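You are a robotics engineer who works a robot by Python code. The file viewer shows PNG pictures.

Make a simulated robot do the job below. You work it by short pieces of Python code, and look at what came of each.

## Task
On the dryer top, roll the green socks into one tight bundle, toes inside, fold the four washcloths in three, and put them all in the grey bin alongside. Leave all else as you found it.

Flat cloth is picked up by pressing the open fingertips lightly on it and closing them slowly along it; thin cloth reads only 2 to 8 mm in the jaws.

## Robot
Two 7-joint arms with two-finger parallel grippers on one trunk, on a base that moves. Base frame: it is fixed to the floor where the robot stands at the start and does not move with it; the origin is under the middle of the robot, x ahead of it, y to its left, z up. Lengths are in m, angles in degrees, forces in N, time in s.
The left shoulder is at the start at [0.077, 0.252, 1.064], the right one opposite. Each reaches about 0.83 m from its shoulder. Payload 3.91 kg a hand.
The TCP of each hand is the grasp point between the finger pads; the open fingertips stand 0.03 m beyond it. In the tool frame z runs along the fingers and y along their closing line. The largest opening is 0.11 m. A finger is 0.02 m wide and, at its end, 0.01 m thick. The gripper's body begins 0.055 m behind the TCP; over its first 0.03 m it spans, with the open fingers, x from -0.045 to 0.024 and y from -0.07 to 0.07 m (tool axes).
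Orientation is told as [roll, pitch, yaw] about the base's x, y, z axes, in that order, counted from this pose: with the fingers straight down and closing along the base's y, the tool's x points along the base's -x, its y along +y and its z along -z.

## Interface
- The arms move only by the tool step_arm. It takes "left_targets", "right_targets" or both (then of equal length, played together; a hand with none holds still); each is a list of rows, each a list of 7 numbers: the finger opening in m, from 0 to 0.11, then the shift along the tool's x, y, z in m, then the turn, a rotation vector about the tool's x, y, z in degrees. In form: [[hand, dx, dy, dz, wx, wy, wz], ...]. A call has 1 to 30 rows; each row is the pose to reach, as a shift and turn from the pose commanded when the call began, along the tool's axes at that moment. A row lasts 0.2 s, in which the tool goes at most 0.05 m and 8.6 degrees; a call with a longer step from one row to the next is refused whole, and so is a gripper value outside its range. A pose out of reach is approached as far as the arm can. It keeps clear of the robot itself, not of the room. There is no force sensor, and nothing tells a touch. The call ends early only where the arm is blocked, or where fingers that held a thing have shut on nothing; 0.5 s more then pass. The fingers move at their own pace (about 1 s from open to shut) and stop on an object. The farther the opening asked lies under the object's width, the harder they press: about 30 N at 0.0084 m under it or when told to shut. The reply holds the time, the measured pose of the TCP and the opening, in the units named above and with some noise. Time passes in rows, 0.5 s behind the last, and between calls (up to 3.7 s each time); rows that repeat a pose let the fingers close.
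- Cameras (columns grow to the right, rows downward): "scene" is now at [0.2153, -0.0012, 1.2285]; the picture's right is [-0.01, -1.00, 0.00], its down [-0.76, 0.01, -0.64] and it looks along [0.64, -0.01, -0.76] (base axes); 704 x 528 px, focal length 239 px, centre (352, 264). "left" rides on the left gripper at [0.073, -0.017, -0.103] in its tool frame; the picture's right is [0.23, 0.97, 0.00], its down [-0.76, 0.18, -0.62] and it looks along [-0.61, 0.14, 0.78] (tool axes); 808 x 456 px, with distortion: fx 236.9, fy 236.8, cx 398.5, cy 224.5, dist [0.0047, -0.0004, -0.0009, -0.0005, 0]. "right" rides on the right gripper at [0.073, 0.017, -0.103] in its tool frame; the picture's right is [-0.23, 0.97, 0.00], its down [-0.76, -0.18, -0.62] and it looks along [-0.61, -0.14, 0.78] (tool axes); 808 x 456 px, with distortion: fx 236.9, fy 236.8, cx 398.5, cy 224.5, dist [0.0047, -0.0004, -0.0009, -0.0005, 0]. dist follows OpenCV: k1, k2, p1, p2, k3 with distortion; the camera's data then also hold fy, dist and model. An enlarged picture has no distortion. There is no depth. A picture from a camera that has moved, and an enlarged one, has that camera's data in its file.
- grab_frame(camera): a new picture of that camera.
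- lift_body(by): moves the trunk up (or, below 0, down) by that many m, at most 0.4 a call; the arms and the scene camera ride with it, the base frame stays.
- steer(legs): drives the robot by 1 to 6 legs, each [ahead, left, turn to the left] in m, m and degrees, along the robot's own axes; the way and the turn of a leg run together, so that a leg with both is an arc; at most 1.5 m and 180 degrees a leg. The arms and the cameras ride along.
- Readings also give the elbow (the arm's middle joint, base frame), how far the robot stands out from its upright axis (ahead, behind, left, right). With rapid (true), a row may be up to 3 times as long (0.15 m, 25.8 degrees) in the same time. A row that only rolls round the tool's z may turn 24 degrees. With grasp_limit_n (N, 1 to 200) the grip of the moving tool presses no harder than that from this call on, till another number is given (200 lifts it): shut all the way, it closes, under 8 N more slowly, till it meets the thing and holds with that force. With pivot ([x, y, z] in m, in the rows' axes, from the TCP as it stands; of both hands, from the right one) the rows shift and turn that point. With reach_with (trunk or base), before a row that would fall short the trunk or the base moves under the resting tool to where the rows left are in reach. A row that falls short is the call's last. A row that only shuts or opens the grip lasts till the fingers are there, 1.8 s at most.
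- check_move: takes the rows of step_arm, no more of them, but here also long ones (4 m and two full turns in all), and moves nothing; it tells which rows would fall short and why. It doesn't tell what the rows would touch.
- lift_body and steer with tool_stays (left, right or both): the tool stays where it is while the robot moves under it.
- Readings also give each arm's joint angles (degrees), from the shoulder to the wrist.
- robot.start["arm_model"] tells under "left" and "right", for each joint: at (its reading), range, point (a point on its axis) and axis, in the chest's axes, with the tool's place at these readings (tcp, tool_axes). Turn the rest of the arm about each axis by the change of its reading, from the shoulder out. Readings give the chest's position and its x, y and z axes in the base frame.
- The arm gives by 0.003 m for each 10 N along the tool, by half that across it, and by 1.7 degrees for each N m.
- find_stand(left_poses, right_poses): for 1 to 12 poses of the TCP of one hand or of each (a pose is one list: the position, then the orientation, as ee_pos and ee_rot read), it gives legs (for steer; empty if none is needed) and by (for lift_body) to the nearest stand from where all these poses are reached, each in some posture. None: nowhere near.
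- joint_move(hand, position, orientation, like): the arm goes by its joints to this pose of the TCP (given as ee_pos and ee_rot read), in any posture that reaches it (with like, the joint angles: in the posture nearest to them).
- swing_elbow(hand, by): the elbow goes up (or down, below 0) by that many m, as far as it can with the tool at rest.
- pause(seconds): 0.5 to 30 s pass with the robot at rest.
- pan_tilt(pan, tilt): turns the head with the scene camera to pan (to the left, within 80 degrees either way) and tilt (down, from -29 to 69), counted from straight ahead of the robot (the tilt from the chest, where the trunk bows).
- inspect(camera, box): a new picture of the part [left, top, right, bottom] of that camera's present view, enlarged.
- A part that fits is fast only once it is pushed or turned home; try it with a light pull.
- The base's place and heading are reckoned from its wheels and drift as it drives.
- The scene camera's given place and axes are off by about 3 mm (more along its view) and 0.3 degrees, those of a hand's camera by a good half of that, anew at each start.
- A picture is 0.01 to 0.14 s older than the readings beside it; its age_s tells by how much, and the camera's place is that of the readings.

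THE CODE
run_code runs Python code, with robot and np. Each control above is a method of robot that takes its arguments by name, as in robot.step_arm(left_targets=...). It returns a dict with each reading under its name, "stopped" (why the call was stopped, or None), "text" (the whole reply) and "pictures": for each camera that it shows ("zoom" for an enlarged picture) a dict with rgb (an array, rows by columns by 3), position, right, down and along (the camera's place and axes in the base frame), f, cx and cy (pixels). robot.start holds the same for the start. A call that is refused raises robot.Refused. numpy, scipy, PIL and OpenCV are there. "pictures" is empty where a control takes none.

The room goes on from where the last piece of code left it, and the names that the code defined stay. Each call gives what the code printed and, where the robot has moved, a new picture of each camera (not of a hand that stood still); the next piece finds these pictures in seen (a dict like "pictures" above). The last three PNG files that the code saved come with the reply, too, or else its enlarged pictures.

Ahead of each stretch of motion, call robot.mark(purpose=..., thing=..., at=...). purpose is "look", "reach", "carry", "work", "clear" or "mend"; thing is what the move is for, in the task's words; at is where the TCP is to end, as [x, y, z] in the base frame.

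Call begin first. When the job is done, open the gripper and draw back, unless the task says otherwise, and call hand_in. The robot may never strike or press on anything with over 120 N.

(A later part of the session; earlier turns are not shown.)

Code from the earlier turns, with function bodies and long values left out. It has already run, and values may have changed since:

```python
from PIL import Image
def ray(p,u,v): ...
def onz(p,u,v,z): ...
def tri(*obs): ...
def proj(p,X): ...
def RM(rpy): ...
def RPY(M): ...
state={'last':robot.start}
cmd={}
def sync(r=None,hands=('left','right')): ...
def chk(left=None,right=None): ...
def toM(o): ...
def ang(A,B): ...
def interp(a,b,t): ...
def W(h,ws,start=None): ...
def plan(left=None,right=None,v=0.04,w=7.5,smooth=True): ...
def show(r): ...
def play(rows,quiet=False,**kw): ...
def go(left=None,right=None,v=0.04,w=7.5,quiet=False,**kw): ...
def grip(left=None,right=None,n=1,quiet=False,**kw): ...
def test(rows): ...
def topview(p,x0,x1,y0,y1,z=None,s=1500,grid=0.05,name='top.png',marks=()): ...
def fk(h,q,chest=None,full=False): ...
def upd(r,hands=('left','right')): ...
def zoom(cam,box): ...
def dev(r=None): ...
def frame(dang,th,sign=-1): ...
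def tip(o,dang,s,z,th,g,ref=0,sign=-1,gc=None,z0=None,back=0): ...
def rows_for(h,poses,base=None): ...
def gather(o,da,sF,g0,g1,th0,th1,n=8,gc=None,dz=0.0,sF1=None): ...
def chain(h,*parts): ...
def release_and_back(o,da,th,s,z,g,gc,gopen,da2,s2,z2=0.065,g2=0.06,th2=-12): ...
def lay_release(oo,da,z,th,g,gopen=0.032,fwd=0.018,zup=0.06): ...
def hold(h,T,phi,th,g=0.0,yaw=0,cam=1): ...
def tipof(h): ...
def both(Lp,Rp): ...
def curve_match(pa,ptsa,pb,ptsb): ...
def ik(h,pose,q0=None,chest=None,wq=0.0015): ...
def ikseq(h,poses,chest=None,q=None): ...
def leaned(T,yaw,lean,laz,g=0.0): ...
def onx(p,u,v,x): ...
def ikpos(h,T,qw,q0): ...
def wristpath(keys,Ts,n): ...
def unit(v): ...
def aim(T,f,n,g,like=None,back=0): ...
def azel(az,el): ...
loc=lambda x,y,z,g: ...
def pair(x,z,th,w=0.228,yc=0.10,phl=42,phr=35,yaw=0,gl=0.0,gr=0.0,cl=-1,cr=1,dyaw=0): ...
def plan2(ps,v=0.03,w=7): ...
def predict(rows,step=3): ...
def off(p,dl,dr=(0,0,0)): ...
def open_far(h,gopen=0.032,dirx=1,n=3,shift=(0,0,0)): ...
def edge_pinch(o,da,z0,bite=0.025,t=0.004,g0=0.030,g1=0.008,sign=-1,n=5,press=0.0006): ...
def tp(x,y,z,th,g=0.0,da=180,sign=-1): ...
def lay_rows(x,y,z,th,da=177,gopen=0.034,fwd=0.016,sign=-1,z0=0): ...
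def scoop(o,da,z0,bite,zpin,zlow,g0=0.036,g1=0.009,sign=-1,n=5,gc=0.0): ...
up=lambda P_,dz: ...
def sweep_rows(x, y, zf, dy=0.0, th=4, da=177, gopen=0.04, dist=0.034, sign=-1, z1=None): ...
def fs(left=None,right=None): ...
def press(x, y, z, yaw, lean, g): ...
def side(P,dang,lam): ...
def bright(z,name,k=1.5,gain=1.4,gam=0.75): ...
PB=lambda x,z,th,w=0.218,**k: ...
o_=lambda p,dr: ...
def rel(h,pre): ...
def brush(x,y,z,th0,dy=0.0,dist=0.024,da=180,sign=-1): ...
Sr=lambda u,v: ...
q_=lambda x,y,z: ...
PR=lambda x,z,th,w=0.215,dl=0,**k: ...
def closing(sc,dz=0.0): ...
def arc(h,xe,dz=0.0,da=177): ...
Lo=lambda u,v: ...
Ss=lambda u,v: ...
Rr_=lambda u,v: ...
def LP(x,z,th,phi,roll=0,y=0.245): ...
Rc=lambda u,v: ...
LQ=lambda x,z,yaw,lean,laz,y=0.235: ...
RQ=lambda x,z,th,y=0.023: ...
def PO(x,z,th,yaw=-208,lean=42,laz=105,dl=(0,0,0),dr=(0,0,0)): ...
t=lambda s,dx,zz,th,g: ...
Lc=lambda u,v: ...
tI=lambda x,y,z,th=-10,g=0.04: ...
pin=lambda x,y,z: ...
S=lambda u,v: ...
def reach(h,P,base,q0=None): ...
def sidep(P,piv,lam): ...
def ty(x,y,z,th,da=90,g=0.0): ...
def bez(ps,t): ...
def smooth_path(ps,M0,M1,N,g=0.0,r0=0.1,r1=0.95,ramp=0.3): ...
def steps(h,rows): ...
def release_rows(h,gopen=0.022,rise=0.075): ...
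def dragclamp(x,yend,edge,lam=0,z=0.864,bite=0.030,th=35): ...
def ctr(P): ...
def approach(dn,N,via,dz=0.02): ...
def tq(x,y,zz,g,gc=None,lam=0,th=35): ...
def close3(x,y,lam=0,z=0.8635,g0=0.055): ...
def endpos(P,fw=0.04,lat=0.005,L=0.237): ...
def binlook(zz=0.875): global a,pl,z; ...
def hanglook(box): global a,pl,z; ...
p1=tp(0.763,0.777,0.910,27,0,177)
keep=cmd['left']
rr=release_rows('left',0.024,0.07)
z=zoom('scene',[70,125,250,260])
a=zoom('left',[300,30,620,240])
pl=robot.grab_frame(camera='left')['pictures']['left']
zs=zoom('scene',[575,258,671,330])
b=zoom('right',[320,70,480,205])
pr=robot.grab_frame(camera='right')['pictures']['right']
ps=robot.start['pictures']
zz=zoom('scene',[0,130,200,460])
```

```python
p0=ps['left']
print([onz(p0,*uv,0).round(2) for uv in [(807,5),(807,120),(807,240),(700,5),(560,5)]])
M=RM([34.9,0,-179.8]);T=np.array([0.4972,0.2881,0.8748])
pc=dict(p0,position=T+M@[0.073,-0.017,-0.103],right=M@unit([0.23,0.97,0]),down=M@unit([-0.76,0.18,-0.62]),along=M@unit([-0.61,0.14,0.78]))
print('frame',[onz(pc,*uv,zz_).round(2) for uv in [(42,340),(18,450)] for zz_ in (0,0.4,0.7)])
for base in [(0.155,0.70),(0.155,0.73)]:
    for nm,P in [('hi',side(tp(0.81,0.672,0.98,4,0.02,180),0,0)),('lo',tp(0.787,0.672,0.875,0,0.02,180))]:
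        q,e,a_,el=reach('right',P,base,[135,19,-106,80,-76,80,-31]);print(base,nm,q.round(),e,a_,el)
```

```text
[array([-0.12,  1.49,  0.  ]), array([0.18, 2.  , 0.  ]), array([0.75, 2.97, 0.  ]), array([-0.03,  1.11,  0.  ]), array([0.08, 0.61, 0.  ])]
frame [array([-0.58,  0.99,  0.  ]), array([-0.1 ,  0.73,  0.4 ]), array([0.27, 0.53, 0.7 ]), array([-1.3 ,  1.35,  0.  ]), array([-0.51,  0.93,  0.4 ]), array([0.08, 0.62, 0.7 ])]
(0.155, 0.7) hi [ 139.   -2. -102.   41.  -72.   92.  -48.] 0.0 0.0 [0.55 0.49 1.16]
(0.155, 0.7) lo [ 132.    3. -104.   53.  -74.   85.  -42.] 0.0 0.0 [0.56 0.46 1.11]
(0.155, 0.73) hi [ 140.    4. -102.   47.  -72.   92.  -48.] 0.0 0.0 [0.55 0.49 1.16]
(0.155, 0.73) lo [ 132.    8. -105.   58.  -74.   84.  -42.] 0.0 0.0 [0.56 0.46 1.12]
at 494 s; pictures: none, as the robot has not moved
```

```python
Pg=tp(0.602,-0.162,0.8540,0,0.102,187)
rr=smooth_path([tipof('right'),(0.602,-0.162,0.92),ctr(Pg)],cmd['right'][1],Pg[1],8,g=0.102,r0=0,r1=0.5,ramp=0.35)
Pl=tp(0.57,0.66,1.0,15,0.06,180)
ll=smooth_path([tipof('left'),(0.66,0.74,1.0),ctr(Pl)],cmd['left'][1],Pl[1],8,r0=0,r1=1,ramp=0.3)
ll=[(p,M,0.024+0.036*(k+1)/8) for k,(p,M,_) in enumerate(ll)]
steps('right',rr);steps('left',ll);predict({'right':rr,'left':ll},4)
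robot.mark(purpose='reach',thing='rolled green socks',at=Pg[0].round(3).tolist())
play({'left':ll,'right':rr});print(dev())
b=zoom('right',[270,50,530,240]);Image.fromarray(np.clip(b['rgb']*1.4,0,255).astype(np.uint8)).save('b.png')
zs=zoom('scene',[565,240,685,330]);Image.fromarray(np.clip(zs['rgb']*1.7,0,255).astype(np.uint8)).save('z.png')
```

```text
8 rows, max step [0.017 2.967]
8 rows, max step [0.034 2.573]
right (q4,q5,q6,q7,elbow z) [(106, -85, 95, -74, np.float64(1.09)), (106, -88, 88, -74, np.float64(1.08)), (106, -88, 88, -74, np.float64(1.08))]
left (q4,q5,q6,q7,elbow z) [(117, 91, -90, -52, np.float64(1.11)), (131, 101, -97, -35, np.float64(1.12)), (131, 101, -97, -35, np.float64(1.12))]
t 496.2 stopped: None
  left [0.5626, 0.6606, 1.0295] [15.3, -0.1, -90.1] g 0.0596 q [150.9, 75.9, -91.0, 130.7, 100.6, -96.9, -34.8] elb [0.3331, 0.8942, 1.1188]
  right [0.6022, -0.161, 0.8841] [0.1, 0.1, -83.0] g 0.1002 q [142.7, 83.2, -111.3, 106.3, -87.9, 88.5, -74.3] elb [0.307, -0.2521, 1.0801]
{'left': [0.0004, 0.0006, 0.0005], 'right': [0.0002, 0.001, 0.0001]}
at 496 s; pictures: scene, right, left, b.png, z.png
```

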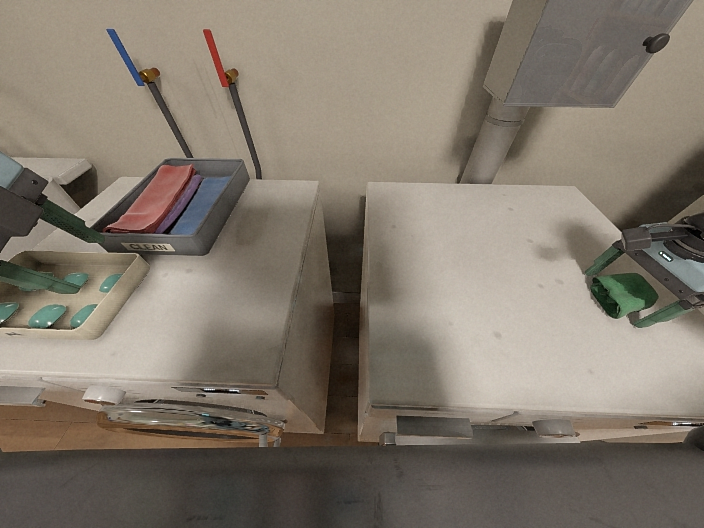

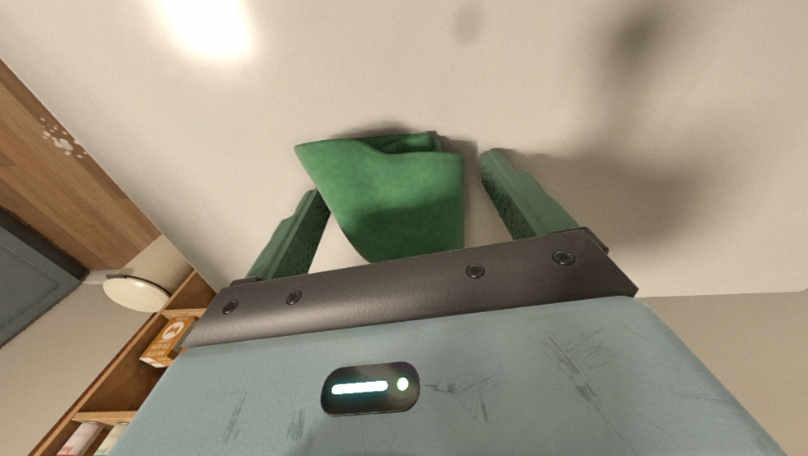

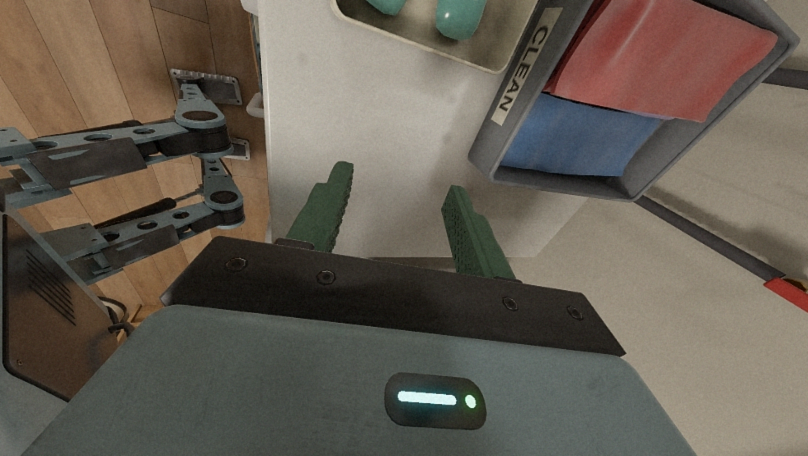

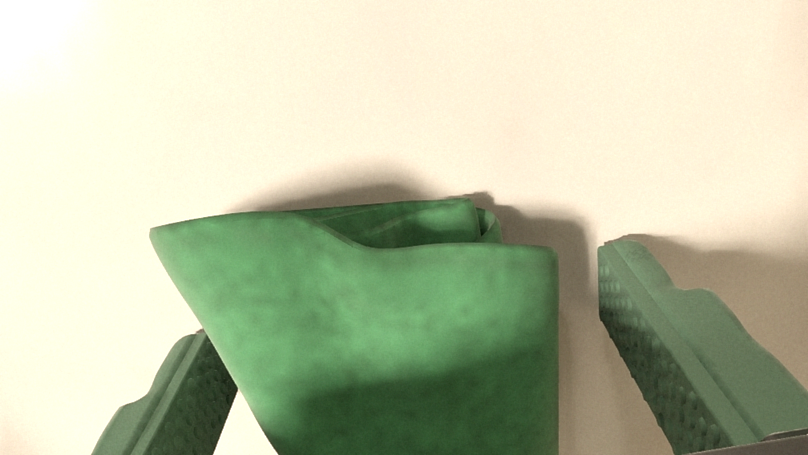

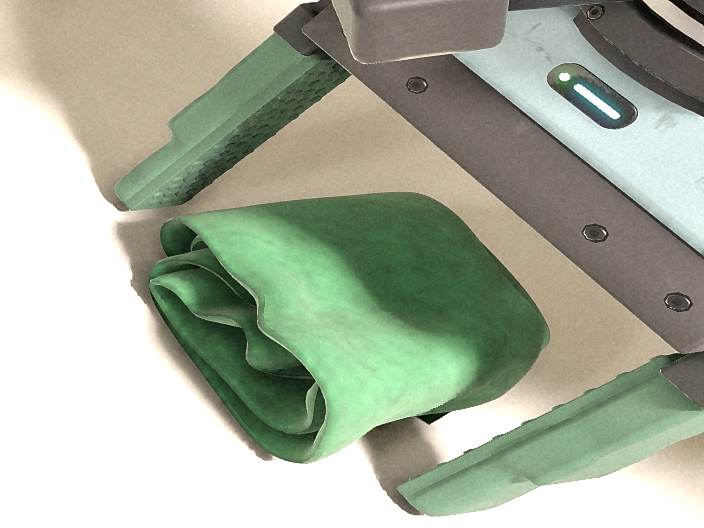

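```python
rr=[tp(0.602,-0.162,0.8532,0,g,187) for g in np.arange(0.092,0.043,-0.008)]
play({'right':rr},grasp_limit_n=10);print(dev())
```

```text
t 505.4 stopped: None
  left [0.5628, 0.6606, 1.0294] [15.2, -0.1, -90.1] g 0.0596 q [150.8, 75.9, -91.0, 130.6, 100.6, -96.9, -34.9] elb [0.3331, 0.8942, 1.1188]
  right [0.6023, -0.1614, 0.8837] [0.2, 0.1, -82.9] g 0.0416 q [142.6, 83.3, -111.2, 106.2, -87.9, 88.4, -74.4] elb [0.307, -0.253, 1.08]
{'left': [0.0006, 0.0006, 0.0004], 'right': [0.0003, 0.0006, 0.0005]}
at 505 s; pictures: scene, right
```

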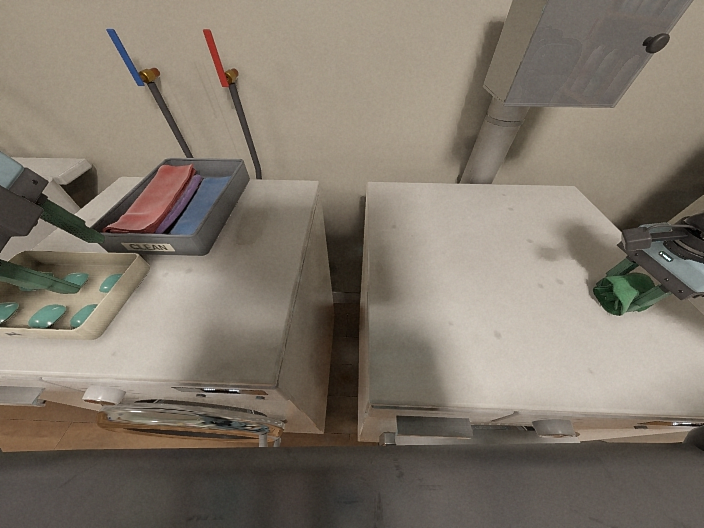

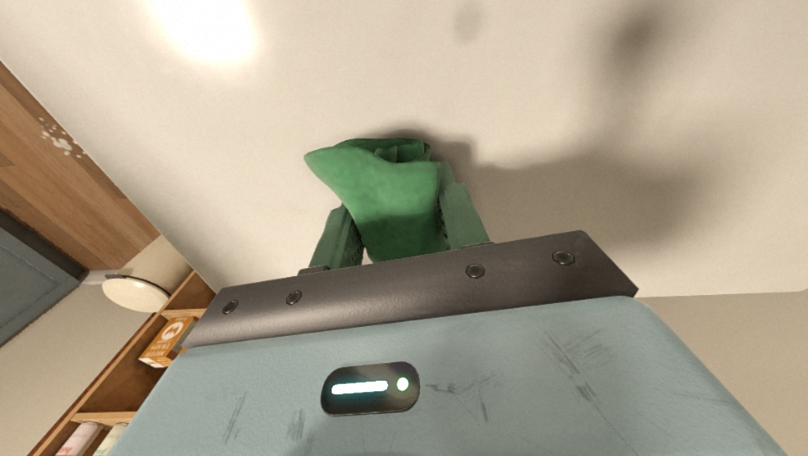

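```python
b=zoom('right',[300,70,500,230]);Image.fromarray(np.clip(b['rgb']*1.4,0,255).astype(np.uint8)).save('b.png')
zs=zoom('scene',[575,245,685,328]);Image.fromarray(np.clip(zs['rgb']*1.8,0,255).astype(np.uint8)).save('z.png')
```

```text
at 505 s; pictures: b.png, z.png
```

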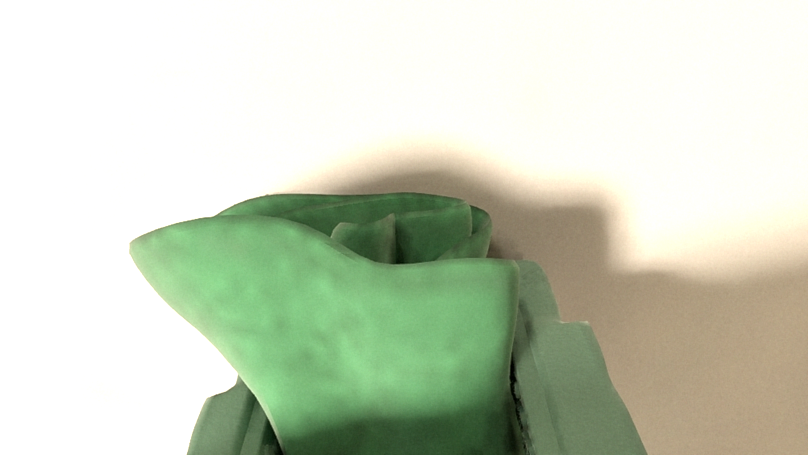

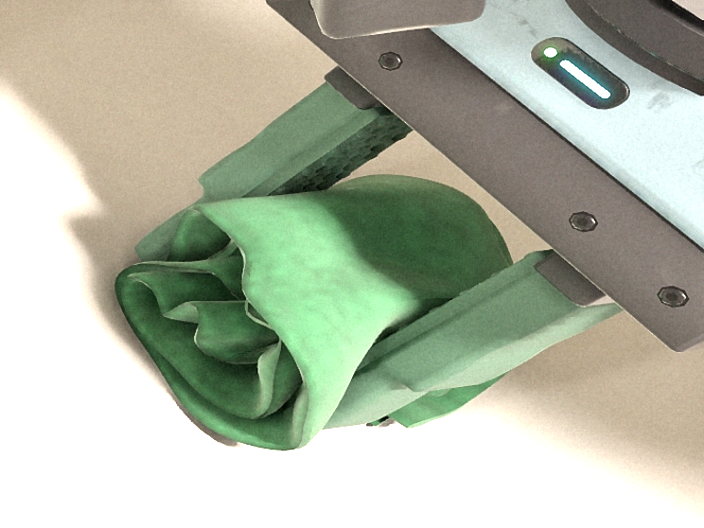

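```python
rr=[tp(0.602,-0.162,0.8532,0,0.027,187)]
play({'right':rr},quiet=True);print(state['last']['right_grip_width'])
robot.mark(purpose='carry',thing='rolled green socks',at=[0.79,0.672,0.905])
rr=[tp(0.602,-0.162,z_,0,0.027,187) for z_ in (0.857,0.865,0.877,0.892,0.905)]
play({'right':rr});print(dev())
b=zoom('right',[300,70,500,230]);Image.fromarray(np.clip(b['rgb']*1.4,0,255).astype(np.uint8)).save('b.png')
zs=zoom('scene',[584,225,704,330]);Image.fromarray(np.clip(zs['rgb']*1.8,0,255).astype(np.uint8)).save('z.png')
```

```text
0.0252
t 508.2 stopped: None
  left [0.5628, 0.6607, 1.0294] [15.2, -0.1, -90.1] g 0.0596 q [150.8, 75.9, -91.0, 130.6, 100.6, -96.9, -34.9] elb [0.3331, 0.8942, 1.1188]
  right [0.602, -0.1614, 0.9361] [-0.2, 0.1, -82.9] g 0.0256 q [145.9, 82.5, -106.1, 105.0, -84.9, 96.7, -74.5] elb [0.31, -0.251, 1.088]
{'left': [0.0006, 0.0007, 0.0004], 'right': [0.0, 0.0006, 0.0011]}
at 508 s; pictures: scene, right, b.png, z.png
```

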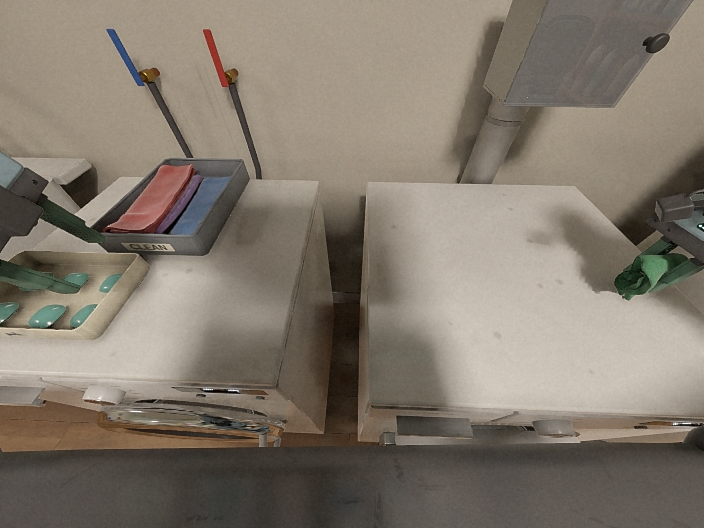

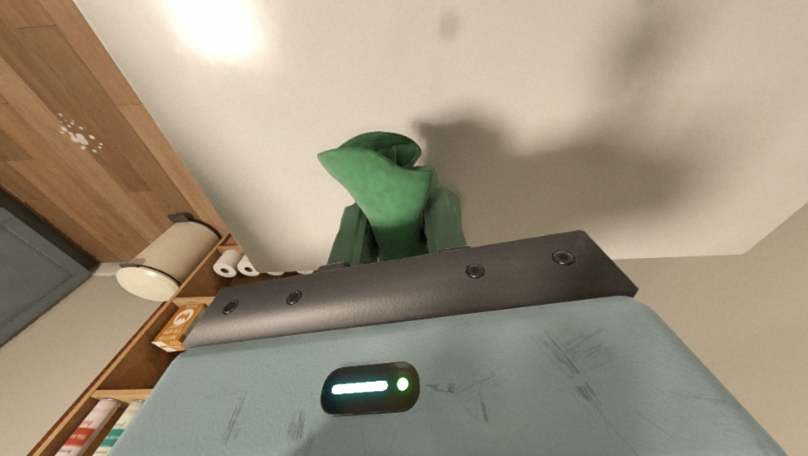

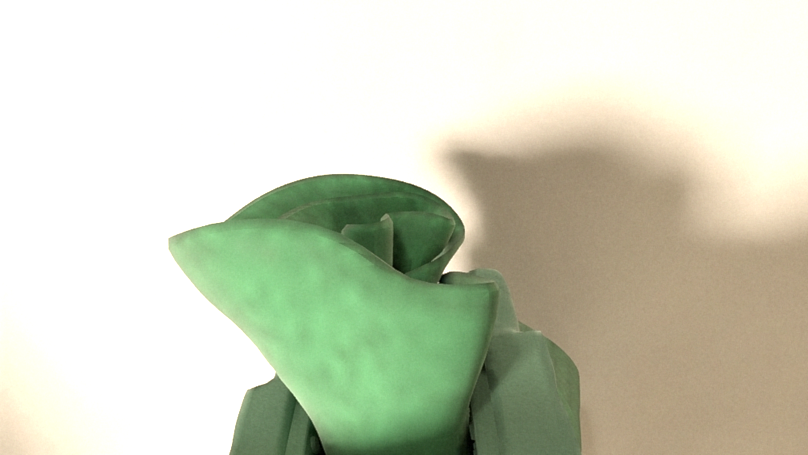

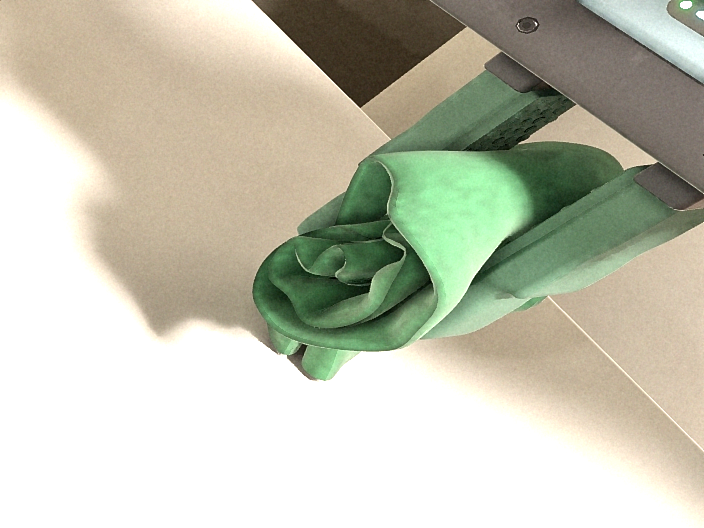

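```python
e=tp(0.69,0.09,0.99,0,0.022,180)
rr=smooth_path([tipof('right'),(0.605,-0.155,0.97),(0.66,0.0,0.99),ctr(e)],cmd['right'][1],e[1],13,g=0.022,ramp=0.35)
steps('right',rr);predict({'right':rr},4)
play({'right':rr});print(dev())
zs=zoom('scene',[450,140,590,270]);Image.fromarray(np.clip(zs['rgb']*1.7,0,255).astype(np.uint8)).save('z.png')
b=zoom('right',[300,70,500,230]);Image.fromarray(np.clip(b['rgb']*1.4,0,255).astype(np.uint8)).save('b.png')
```

```text
13 rows, max step [0.033 1.142]
right (q4,q5,q6,q7,elbow z) [(105, -81, 101, -67, np.float64(1.11)), (103, -74, 98, -48, np.float64(1.15)), (96, -71, 95, -38, np.float64(1.17)), (96, -71, 95, -38, np.float64(1.17))]
t 511.8 stopped: None
  left [0.5628, 0.6606, 1.0294] [15.2, -0.1, -90.1] g 0.0596 q [150.8, 75.9, -91.1, 130.6, 100.6, -96.8, -34.9] elb [0.3329, 0.894, 1.1201]
  right [0.6903, 0.0905, 1.0202] [-0.1, -0.1, -90.1] g 0.0204 q [148.1, 43.2, -102.1, 95.8, -70.5, 94.4, -38.4] elb [0.479, -0.1309, 1.1769]
{'left': [0.0006, 0.0006, 0.0004], 'right': [0.0003, 0.0005, 0.0002]}
at 512 s; pictures: scene, right, z.png, b.png
```

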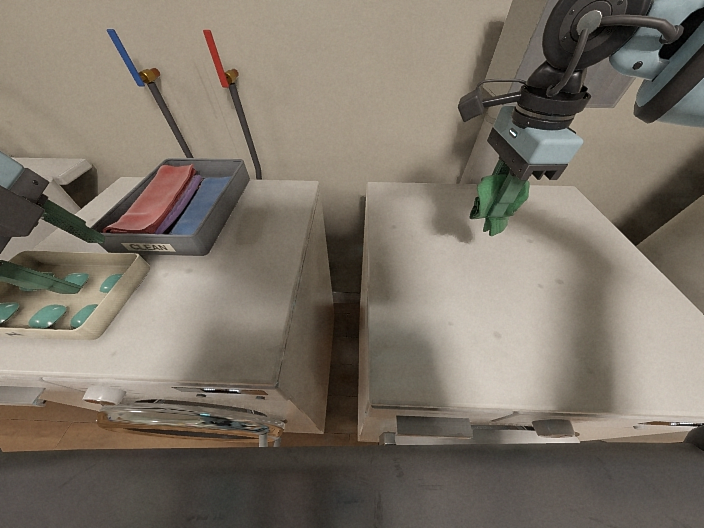

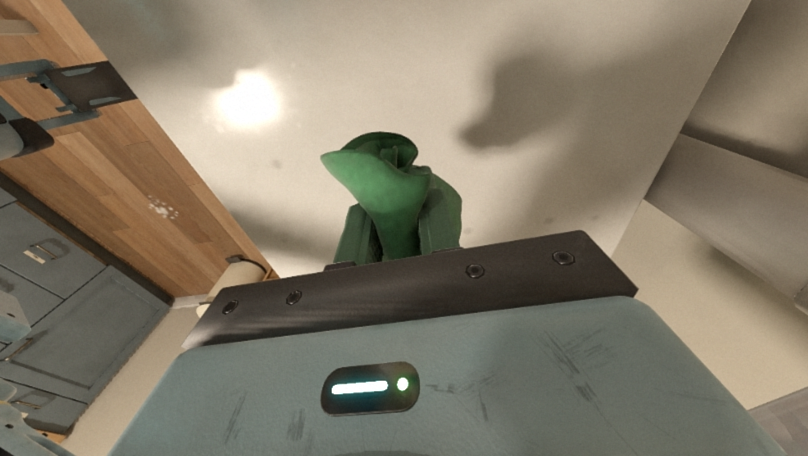

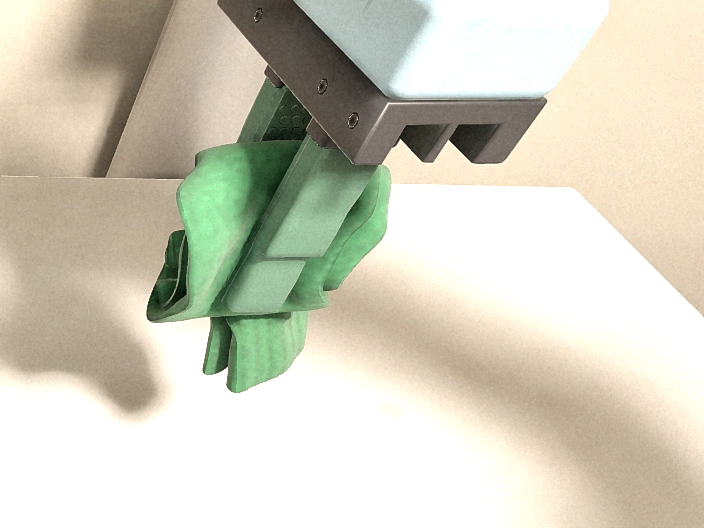

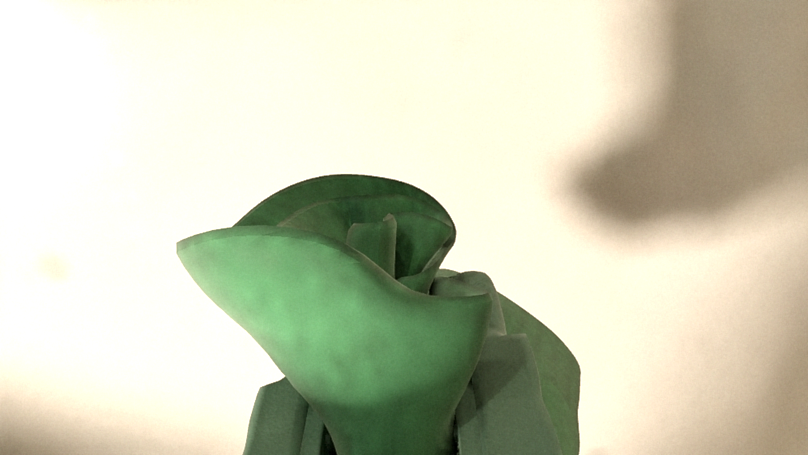

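```python
robot.mark(purpose='carry',thing='rolled green socks',at=[0.684,0.485,1.02])
r=upd(robot.steer(legs=[[-0.006,0.395,0]]))
print(r['chest position'],r['stopped'])
zs=zoom('scene',[450,140,590,270]);Image.fromarray(np.clip(zs['rgb']*1.7,0,255).astype(np.uint8)).save('z.png')
_=topview(r['pictures']['scene'] if r['pictures'] else seen['scene'],0.66,1.06,0.56,0.88,z=0.914,s=2200,name='t.png')
```

```text
t 515.9 stopped: None
  left [0.555, 1.0671, 1.0286] [15.2, -0.2, -90.0] g 0.0596 q [150.7, 75.9, -91.1, 130.8, 100.5, -96.7, -34.8] elb [0.3253, 1.3, 1.12]
  right [0.6841, 0.4977, 1.021] [-0.1, -0.1, -89.9] g 0.0204 q [148.2, 43.2, -102.1, 95.8, -70.5, 94.4, -38.3] elb [0.473, 0.2751, 1.178]
base [0.157, 0.7316, 0.1] out [0.58, 0.31, 0.64, 0.53]
[0.2147, 0.7323, 1.0778] None
at 516 s; pictures: scene, right, left, z.png, t.png
```

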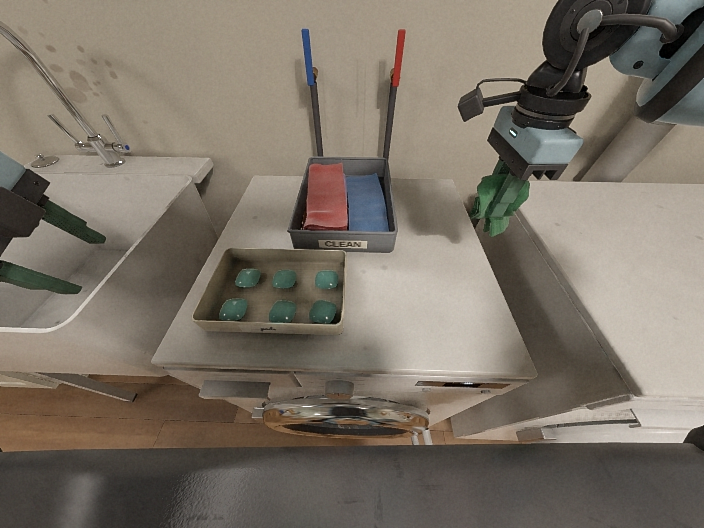

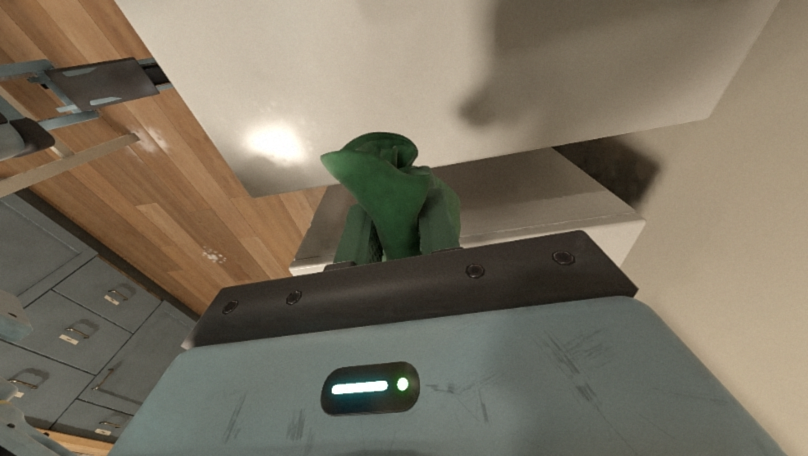

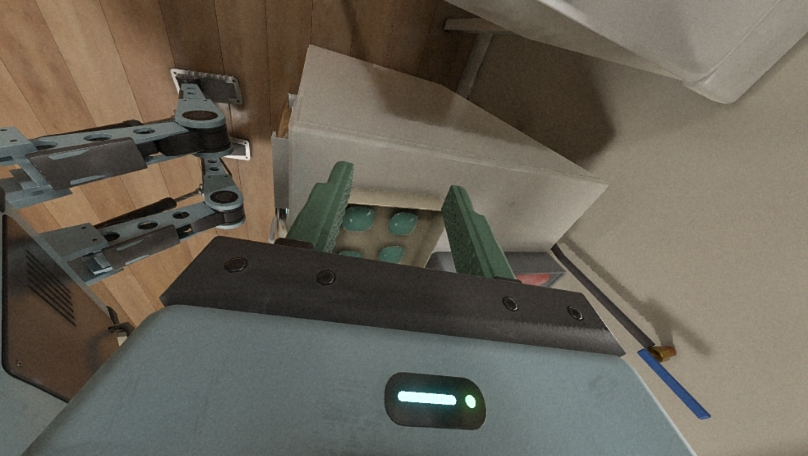

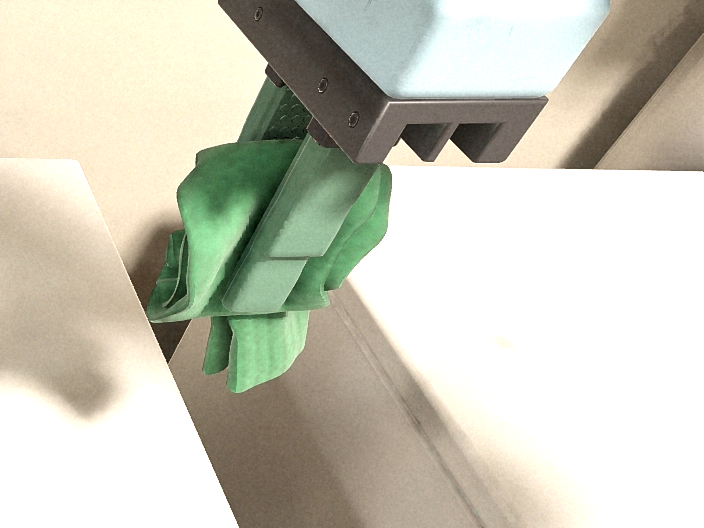

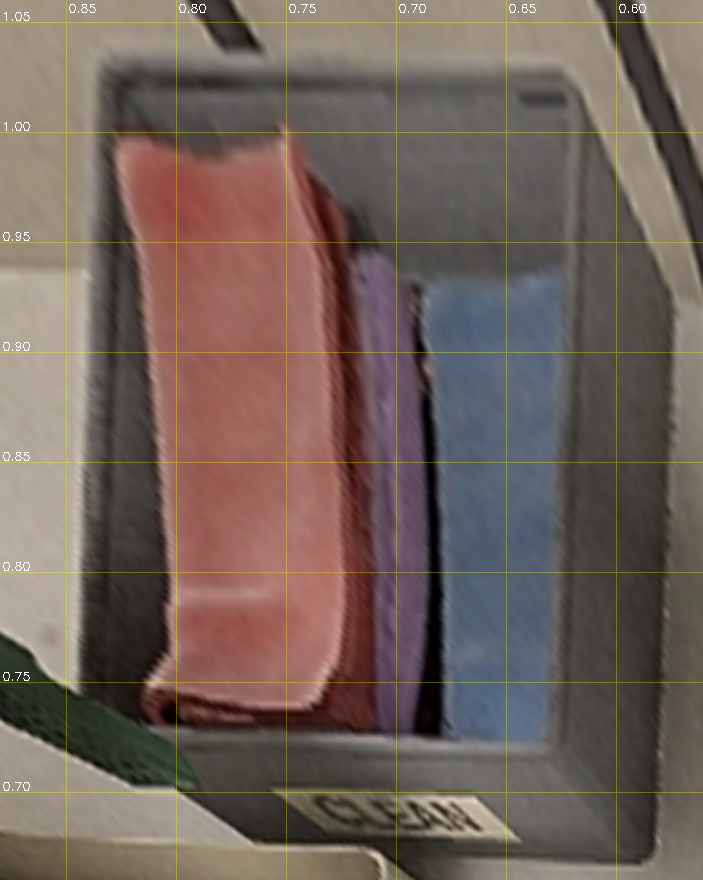

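```python
Bz=zoom('scene',[272,140,422,262]);Image.fromarray(np.clip(Bz['rgb']*1.4,0,255).astype(np.uint8)).save('b1.png')
_=topview(Bz,0.68,1.06,0.58,0.88,z=0.914,s=2200,name='t.png')
T=tipof('right');print('tip',T,proj(zs,[T+[-0.02,0,0],T+[-0.02,0.01,0],T+[-0.02,-0.01,0]]))
for nm,uv,x_ in [('left low',(148,318),0.672),('left top',(180,190),0.655),('right',(390,190),0.685),('right low',(328,300),0.675),('cuff L',(235,392),0.692),('cuff L2',(205,372),0.705),('cuff R',(303,350),0.715)]:
    print(nm,(onx(zs,*uv,x_)-T).round(3))
```

```text
tip [0.684  0.4976 0.991 ] [[269.7429 318.2845]
 [243.9401 318.4107]
 [295.5376 318.1584]]
left low [-0.012  0.042 -0.006]
left top [-0.029  0.063  0.062]
right [ 0.001 -0.033  0.042]
right low [-0.009 -0.027  0.   ]
cuff L [ 0.008 -0.027 -0.065]
cuff L2 [ 0.021 -0.017 -0.065]
cuff R [ 0.031 -0.065 -0.061]
at 516 s; pictures: b1.png, t.png
```

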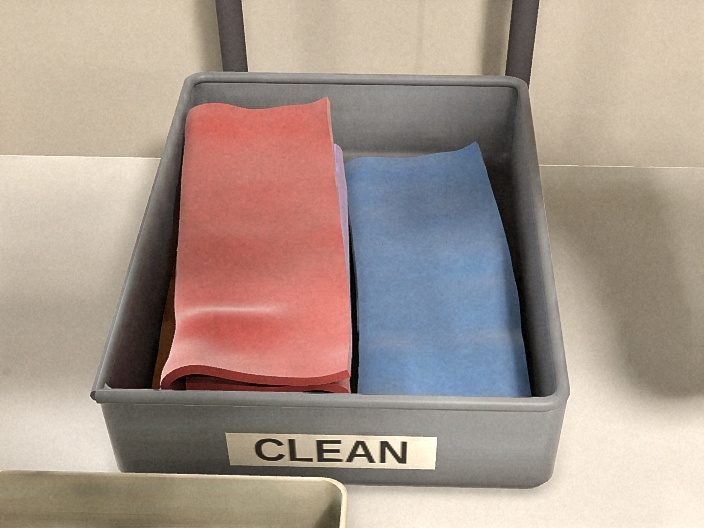

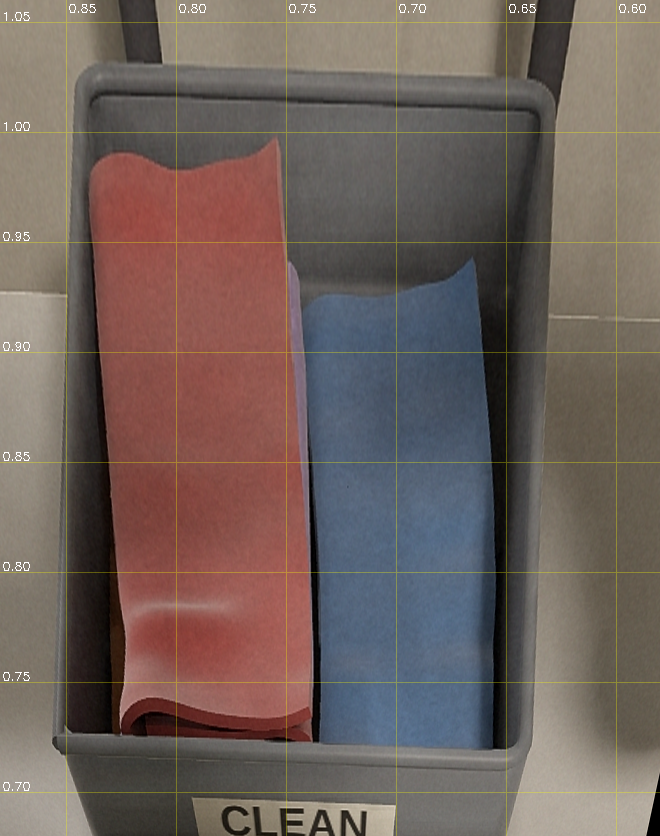

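```python
zs0=zs;T0=tipof('right').copy();M0=cmd['right'][1].copy()
e=tp(0.778,0.686,0.985,0,0.022,180)
rr=smooth_path([tipof('right'),(0.73,0.6,1.0),ctr(e)],cmd['right'][1],e[1],10,g=0.022,ramp=0.4)
steps('right',rr);predict({'right':rr},4)
robot.mark(purpose='carry',thing='rolled green socks',at=[0.815,0.686,0.907])
play({'right':rr});print(dev())
zs=zoom('scene',[305,120,445,250]);Image.fromarray(np.clip(zs['rgb']*1.5,0,255).astype(np.uint8)).save('z.png')
b=zoom('right',[270,50,560,240]);Image.fromarray(np.clip(b['rgb']*1.4,0,255).astype(np.uint8)).save('b.png')
```

```text
10 rows, max step [0.033 0.039]
right (q4,q5,q6,q7,elbow z) [(86, -69, 93, -37, np.float64(1.19)), (59, -69, 94, -41, np.float64(1.18)), (54, -70, 94, -42, np.float64(1.17))]
t 518.4 stopped: None
  left [0.5549, 1.0661, 1.0287] [15.2, -0.1, -90.0] g 0.0596 q [150.6, 75.9, -91.1, 130.8, 100.4, -96.7, -34.8] elb [0.3248, 1.299, 1.12]
  right [0.7782, 0.6852, 1.0145] [-0.2, -0.2, -90.0] g 0.0204 q [140.7, 5.3, -100.5, 53.2, -69.9, 94.8, -42.7] elb [0.5509, 0.48, 1.1701]
{'left': [-0.0001, -0.001, 0.0001], 'right': [0.0002, -0.0008, -0.0005]}
at 519 s; pictures: scene, right, z.png, b.png
```

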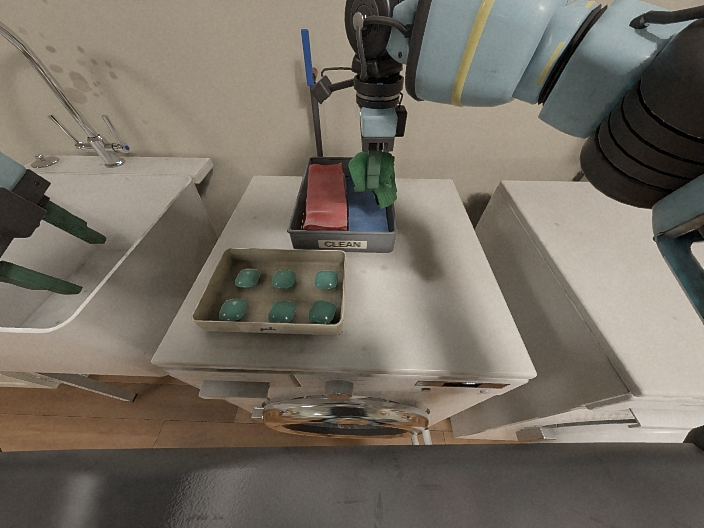

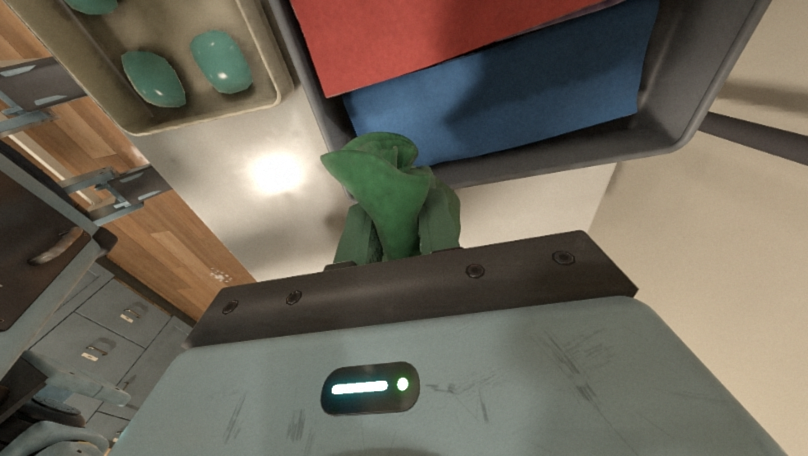

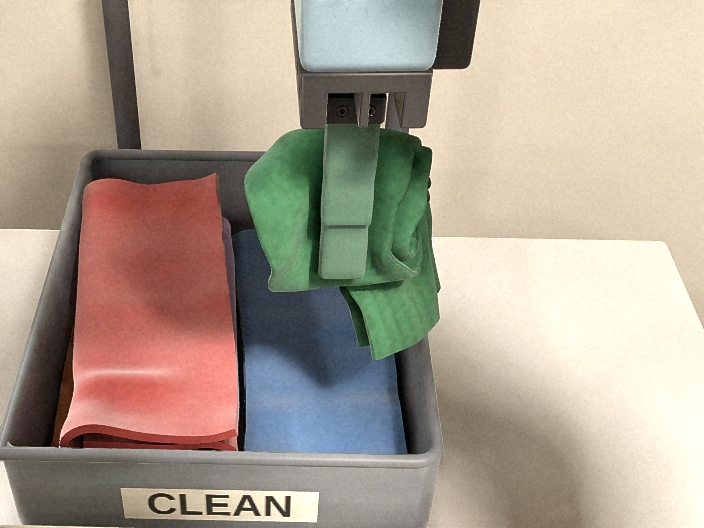

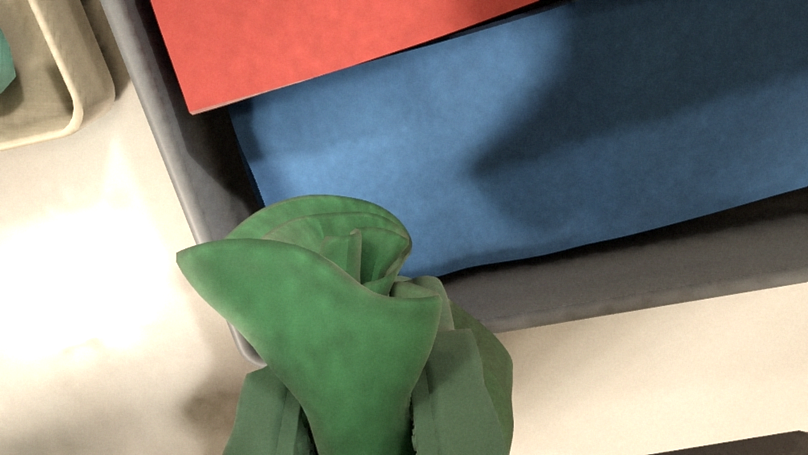

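```python
T1=tipof('right');d=T1-T0
zz0=dict(zs0,position=np.array(zs0['position'])+d)
for nm,u0,u1 in [('cuff1 L',(235,392),(376,359)),('cuff2 L',(205,372),(361,346)),('cuff R',(302,350),(439,320)),('left low',(148,318),(270,290)),('left top',(180,190),(246,178)),('finger',(230,308),(322,276))]:
    X,e_=tri((zz0,*u0),(zs,*u1));print(nm,(X-T1).round(3),np.round(e_,4))
pr=seen['right']
_=topview(robot.grab_frame(camera='right')['pictures']['right'],0.68,1.0,0.58,0.82,z=0.91,s=2500,name='t.png',grid=0.02)
```

```text
cuff1 L [-0.002 -0.018 -0.056] [0.0005 0.0005]
cuff2 L [ 0.014 -0.012 -0.06 ] [0.0009 0.0009]
cuff R [ 0.015 -0.051 -0.046] [0.0003 0.0003]
left low [-0.002  0.036 -0.016] [0.0011 0.0011]
left top [-0.002  0.046  0.042] [0.0026 0.0026]
finger [-0.013  0.012 -0.002] [0.0008 0.0008]
at 519 s; pictures: t.png
```

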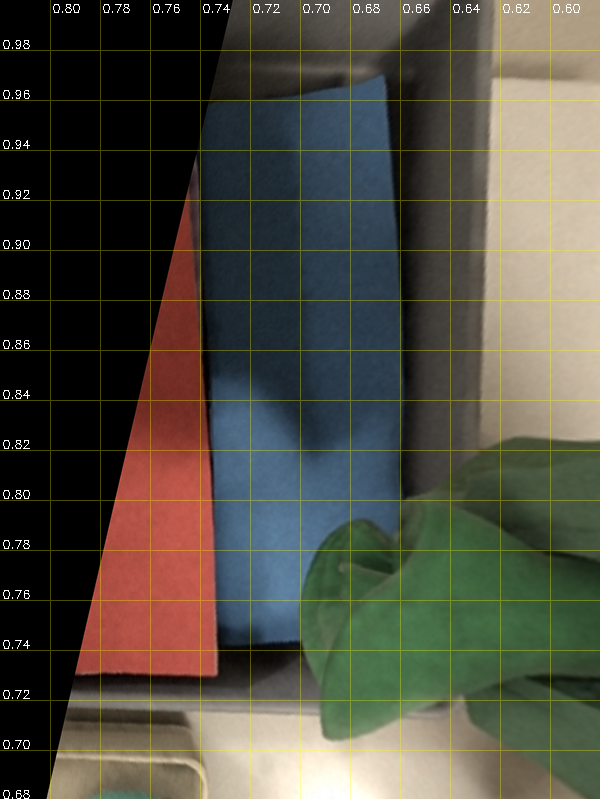

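```python
g=0.022
wp=[tp(0.779,0.699,0.962,1,g,180),tp(0.781,0.699,0.934,2,g,180),tp(0.790,0.699,0.923,4,g,180),tp(0.805,0.698,0.911,7,g,180),tp(0.819,0.697,0.896,10,g,180),tp(0.826,0.696,0.883,12,g,180)]
rows=plan(right=wp,v=[0.014,0.014,0.008,0.009,0.009,0.007],w=4);steps('right',rows['right']);predict(rows);r=test(rows)
if 'every row is in reach' in r['text']:
    play(rows);print(dev())
zs=zoom('scene',[310,150,420,250]);Image.fromarray(np.clip(zs['rgb']*1.5,0,255).astype(np.uint8)).save('z.png')
b=zoom('right',[270,50,560,240]);Image.fromarray(np.clip(b['rgb']*1.5,0,255).astype(np.uint8)).save('b.png')
```

```text
12 rows, max step [0.014 1.472]
right (q4,q5,q6,q7,elbow z) [(57, -72, 90, -40, np.float64(1.15)), (58, -75, 85, -39, np.float64(1.14)), (57, -79, 80, -39, np.float64(1.13)), (58, -82, 76, -38, np.float64(1.12)), (58, -82, 76, -38, np.float64(1.12))]
12 rows: every row is in reach
t 521.5 stopped: None
  left [0.5548, 1.0662, 1.0287] [15.2, -0.1, -90.0] g 0.0596 q [150.6, 75.9, -91.1, 130.8, 100.5, -96.7, -34.8] elb [0.3248, 1.299, 1.12]
  right [0.8197, 0.6953, 0.9117] [12.1, -0.1, -89.9] g 0.0204 q [132.8, 5.6, -105.7, 58.0, -82.6, 76.1, -38.0] elb [0.5629, 0.4779, 1.1231]
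{'left': [-0.0002, -0.0009, 0.0001], 'right': [-0.0001, -0.0007, -0.0006]}
at 522 s; pictures: scene, right, z.png, b.png
```

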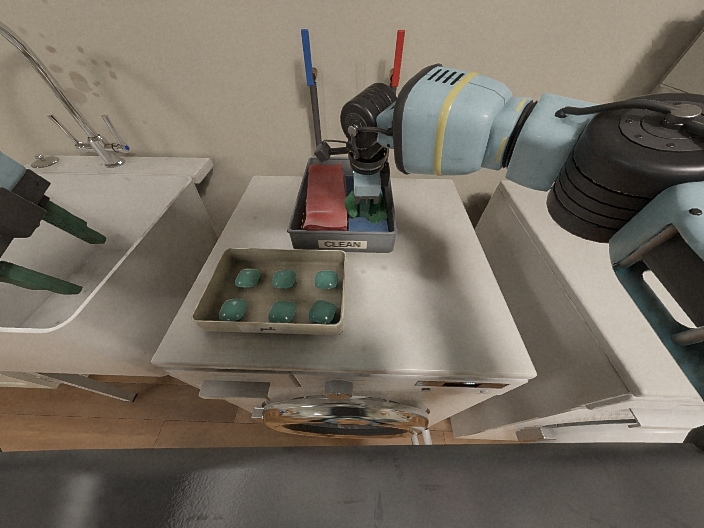

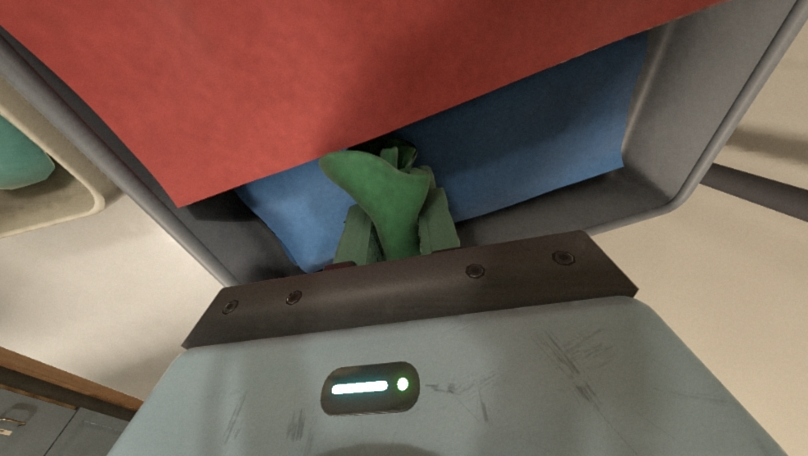

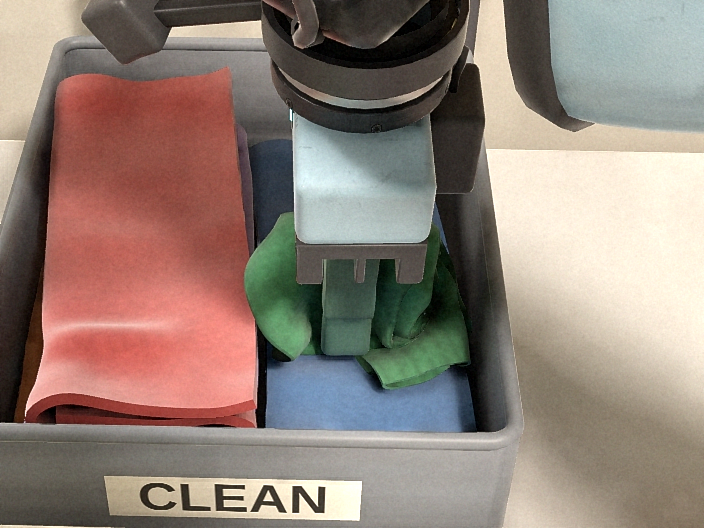

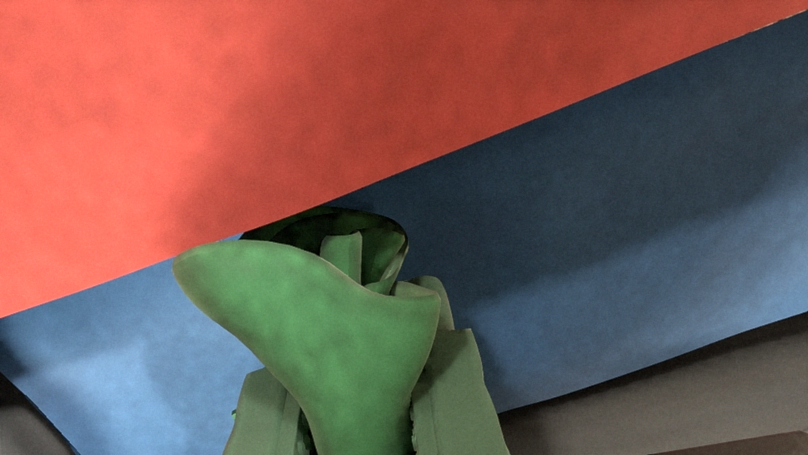

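```python
def farfix(xf,y,zn,th,g): return tip((xf,y),180,0,zn+g*np.sin(np.radians(th)),th,g,-1,sign=-1,z0=0)
rr=[farfix(0.835,0.692,0.879,13,0.022),farfix(0.834,0.689,0.878,14,0.022)]
for g in np.arange(0.029,0.080,0.007): rr.append(farfix(0.834,0.689,0.880,np.interp(g,[0.029,0.078],[13,5]),g))
steps('right',rr);predict({'right':rr})
robot.mark(purpose='clear',thing='rolled green socks',at=rr[-1][0].round(3).tolist())
play({'right':rr},grasp_limit_n=20);print(dev())
```

```text
10 rows, max step [0.005 1.143]
right (q4,q5,q6,q7,elbow z) [(63, -84, 75, -35, np.float64(1.13)), (62, -81, 78, -37, np.float64(1.13)), (61, -79, 80, -38, np.float64(1.13)), (61, -78, 81, -38, np.float64(1.12))]
t 524.0 stopped: None
  left [0.555, 1.0662, 1.0286] [15.2, -0.1, -90.0] g 0.0596 q [150.6, 75.9, -91.1, 130.8, 100.5, -96.7, -34.8] elb [0.3248, 1.299, 1.12]
  right [0.7925, 0.688, 0.9127] [5.0, 0.2, -89.9] g 0.0776 q [132.9, 7.7, -104.1, 61.0, -78.2, 81.2, -38.2] elb [0.562, 0.4649, 1.124]
{'left': [0.0, -0.0009, 0.0], 'right': [-0.0, -0.001, -0.0006]}
at 524 s; pictures: scene, right
```

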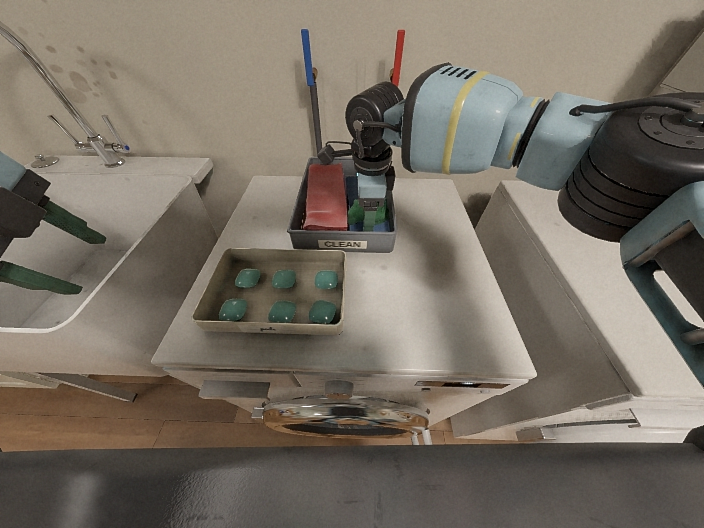

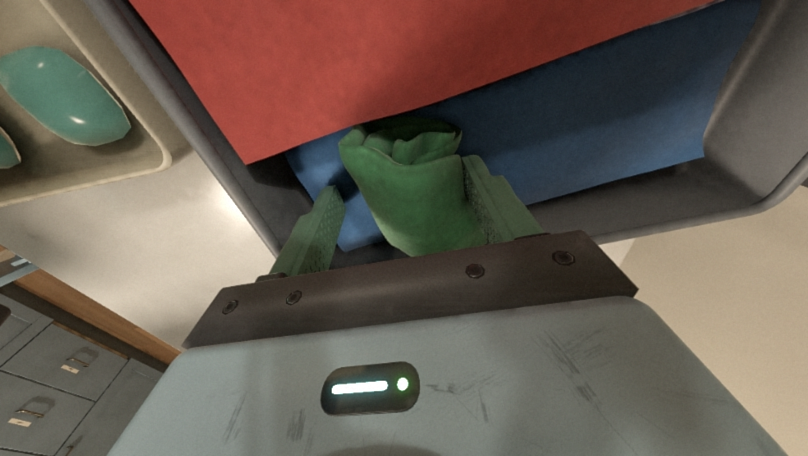

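```python
zs=zoom('scene',[310,160,420,250]);Image.fromarray(np.clip(zs['rgb']*1.5,0,255).astype(np.uint8)).save('z.png')
b=zoom('right',[270,70,540,240]);Image.fromarray(np.clip(b['rgb']*1.6,0,255).astype(np.uint8)).save('b.png')
```

```text
at 524 s; pictures: z.png, b.png
```

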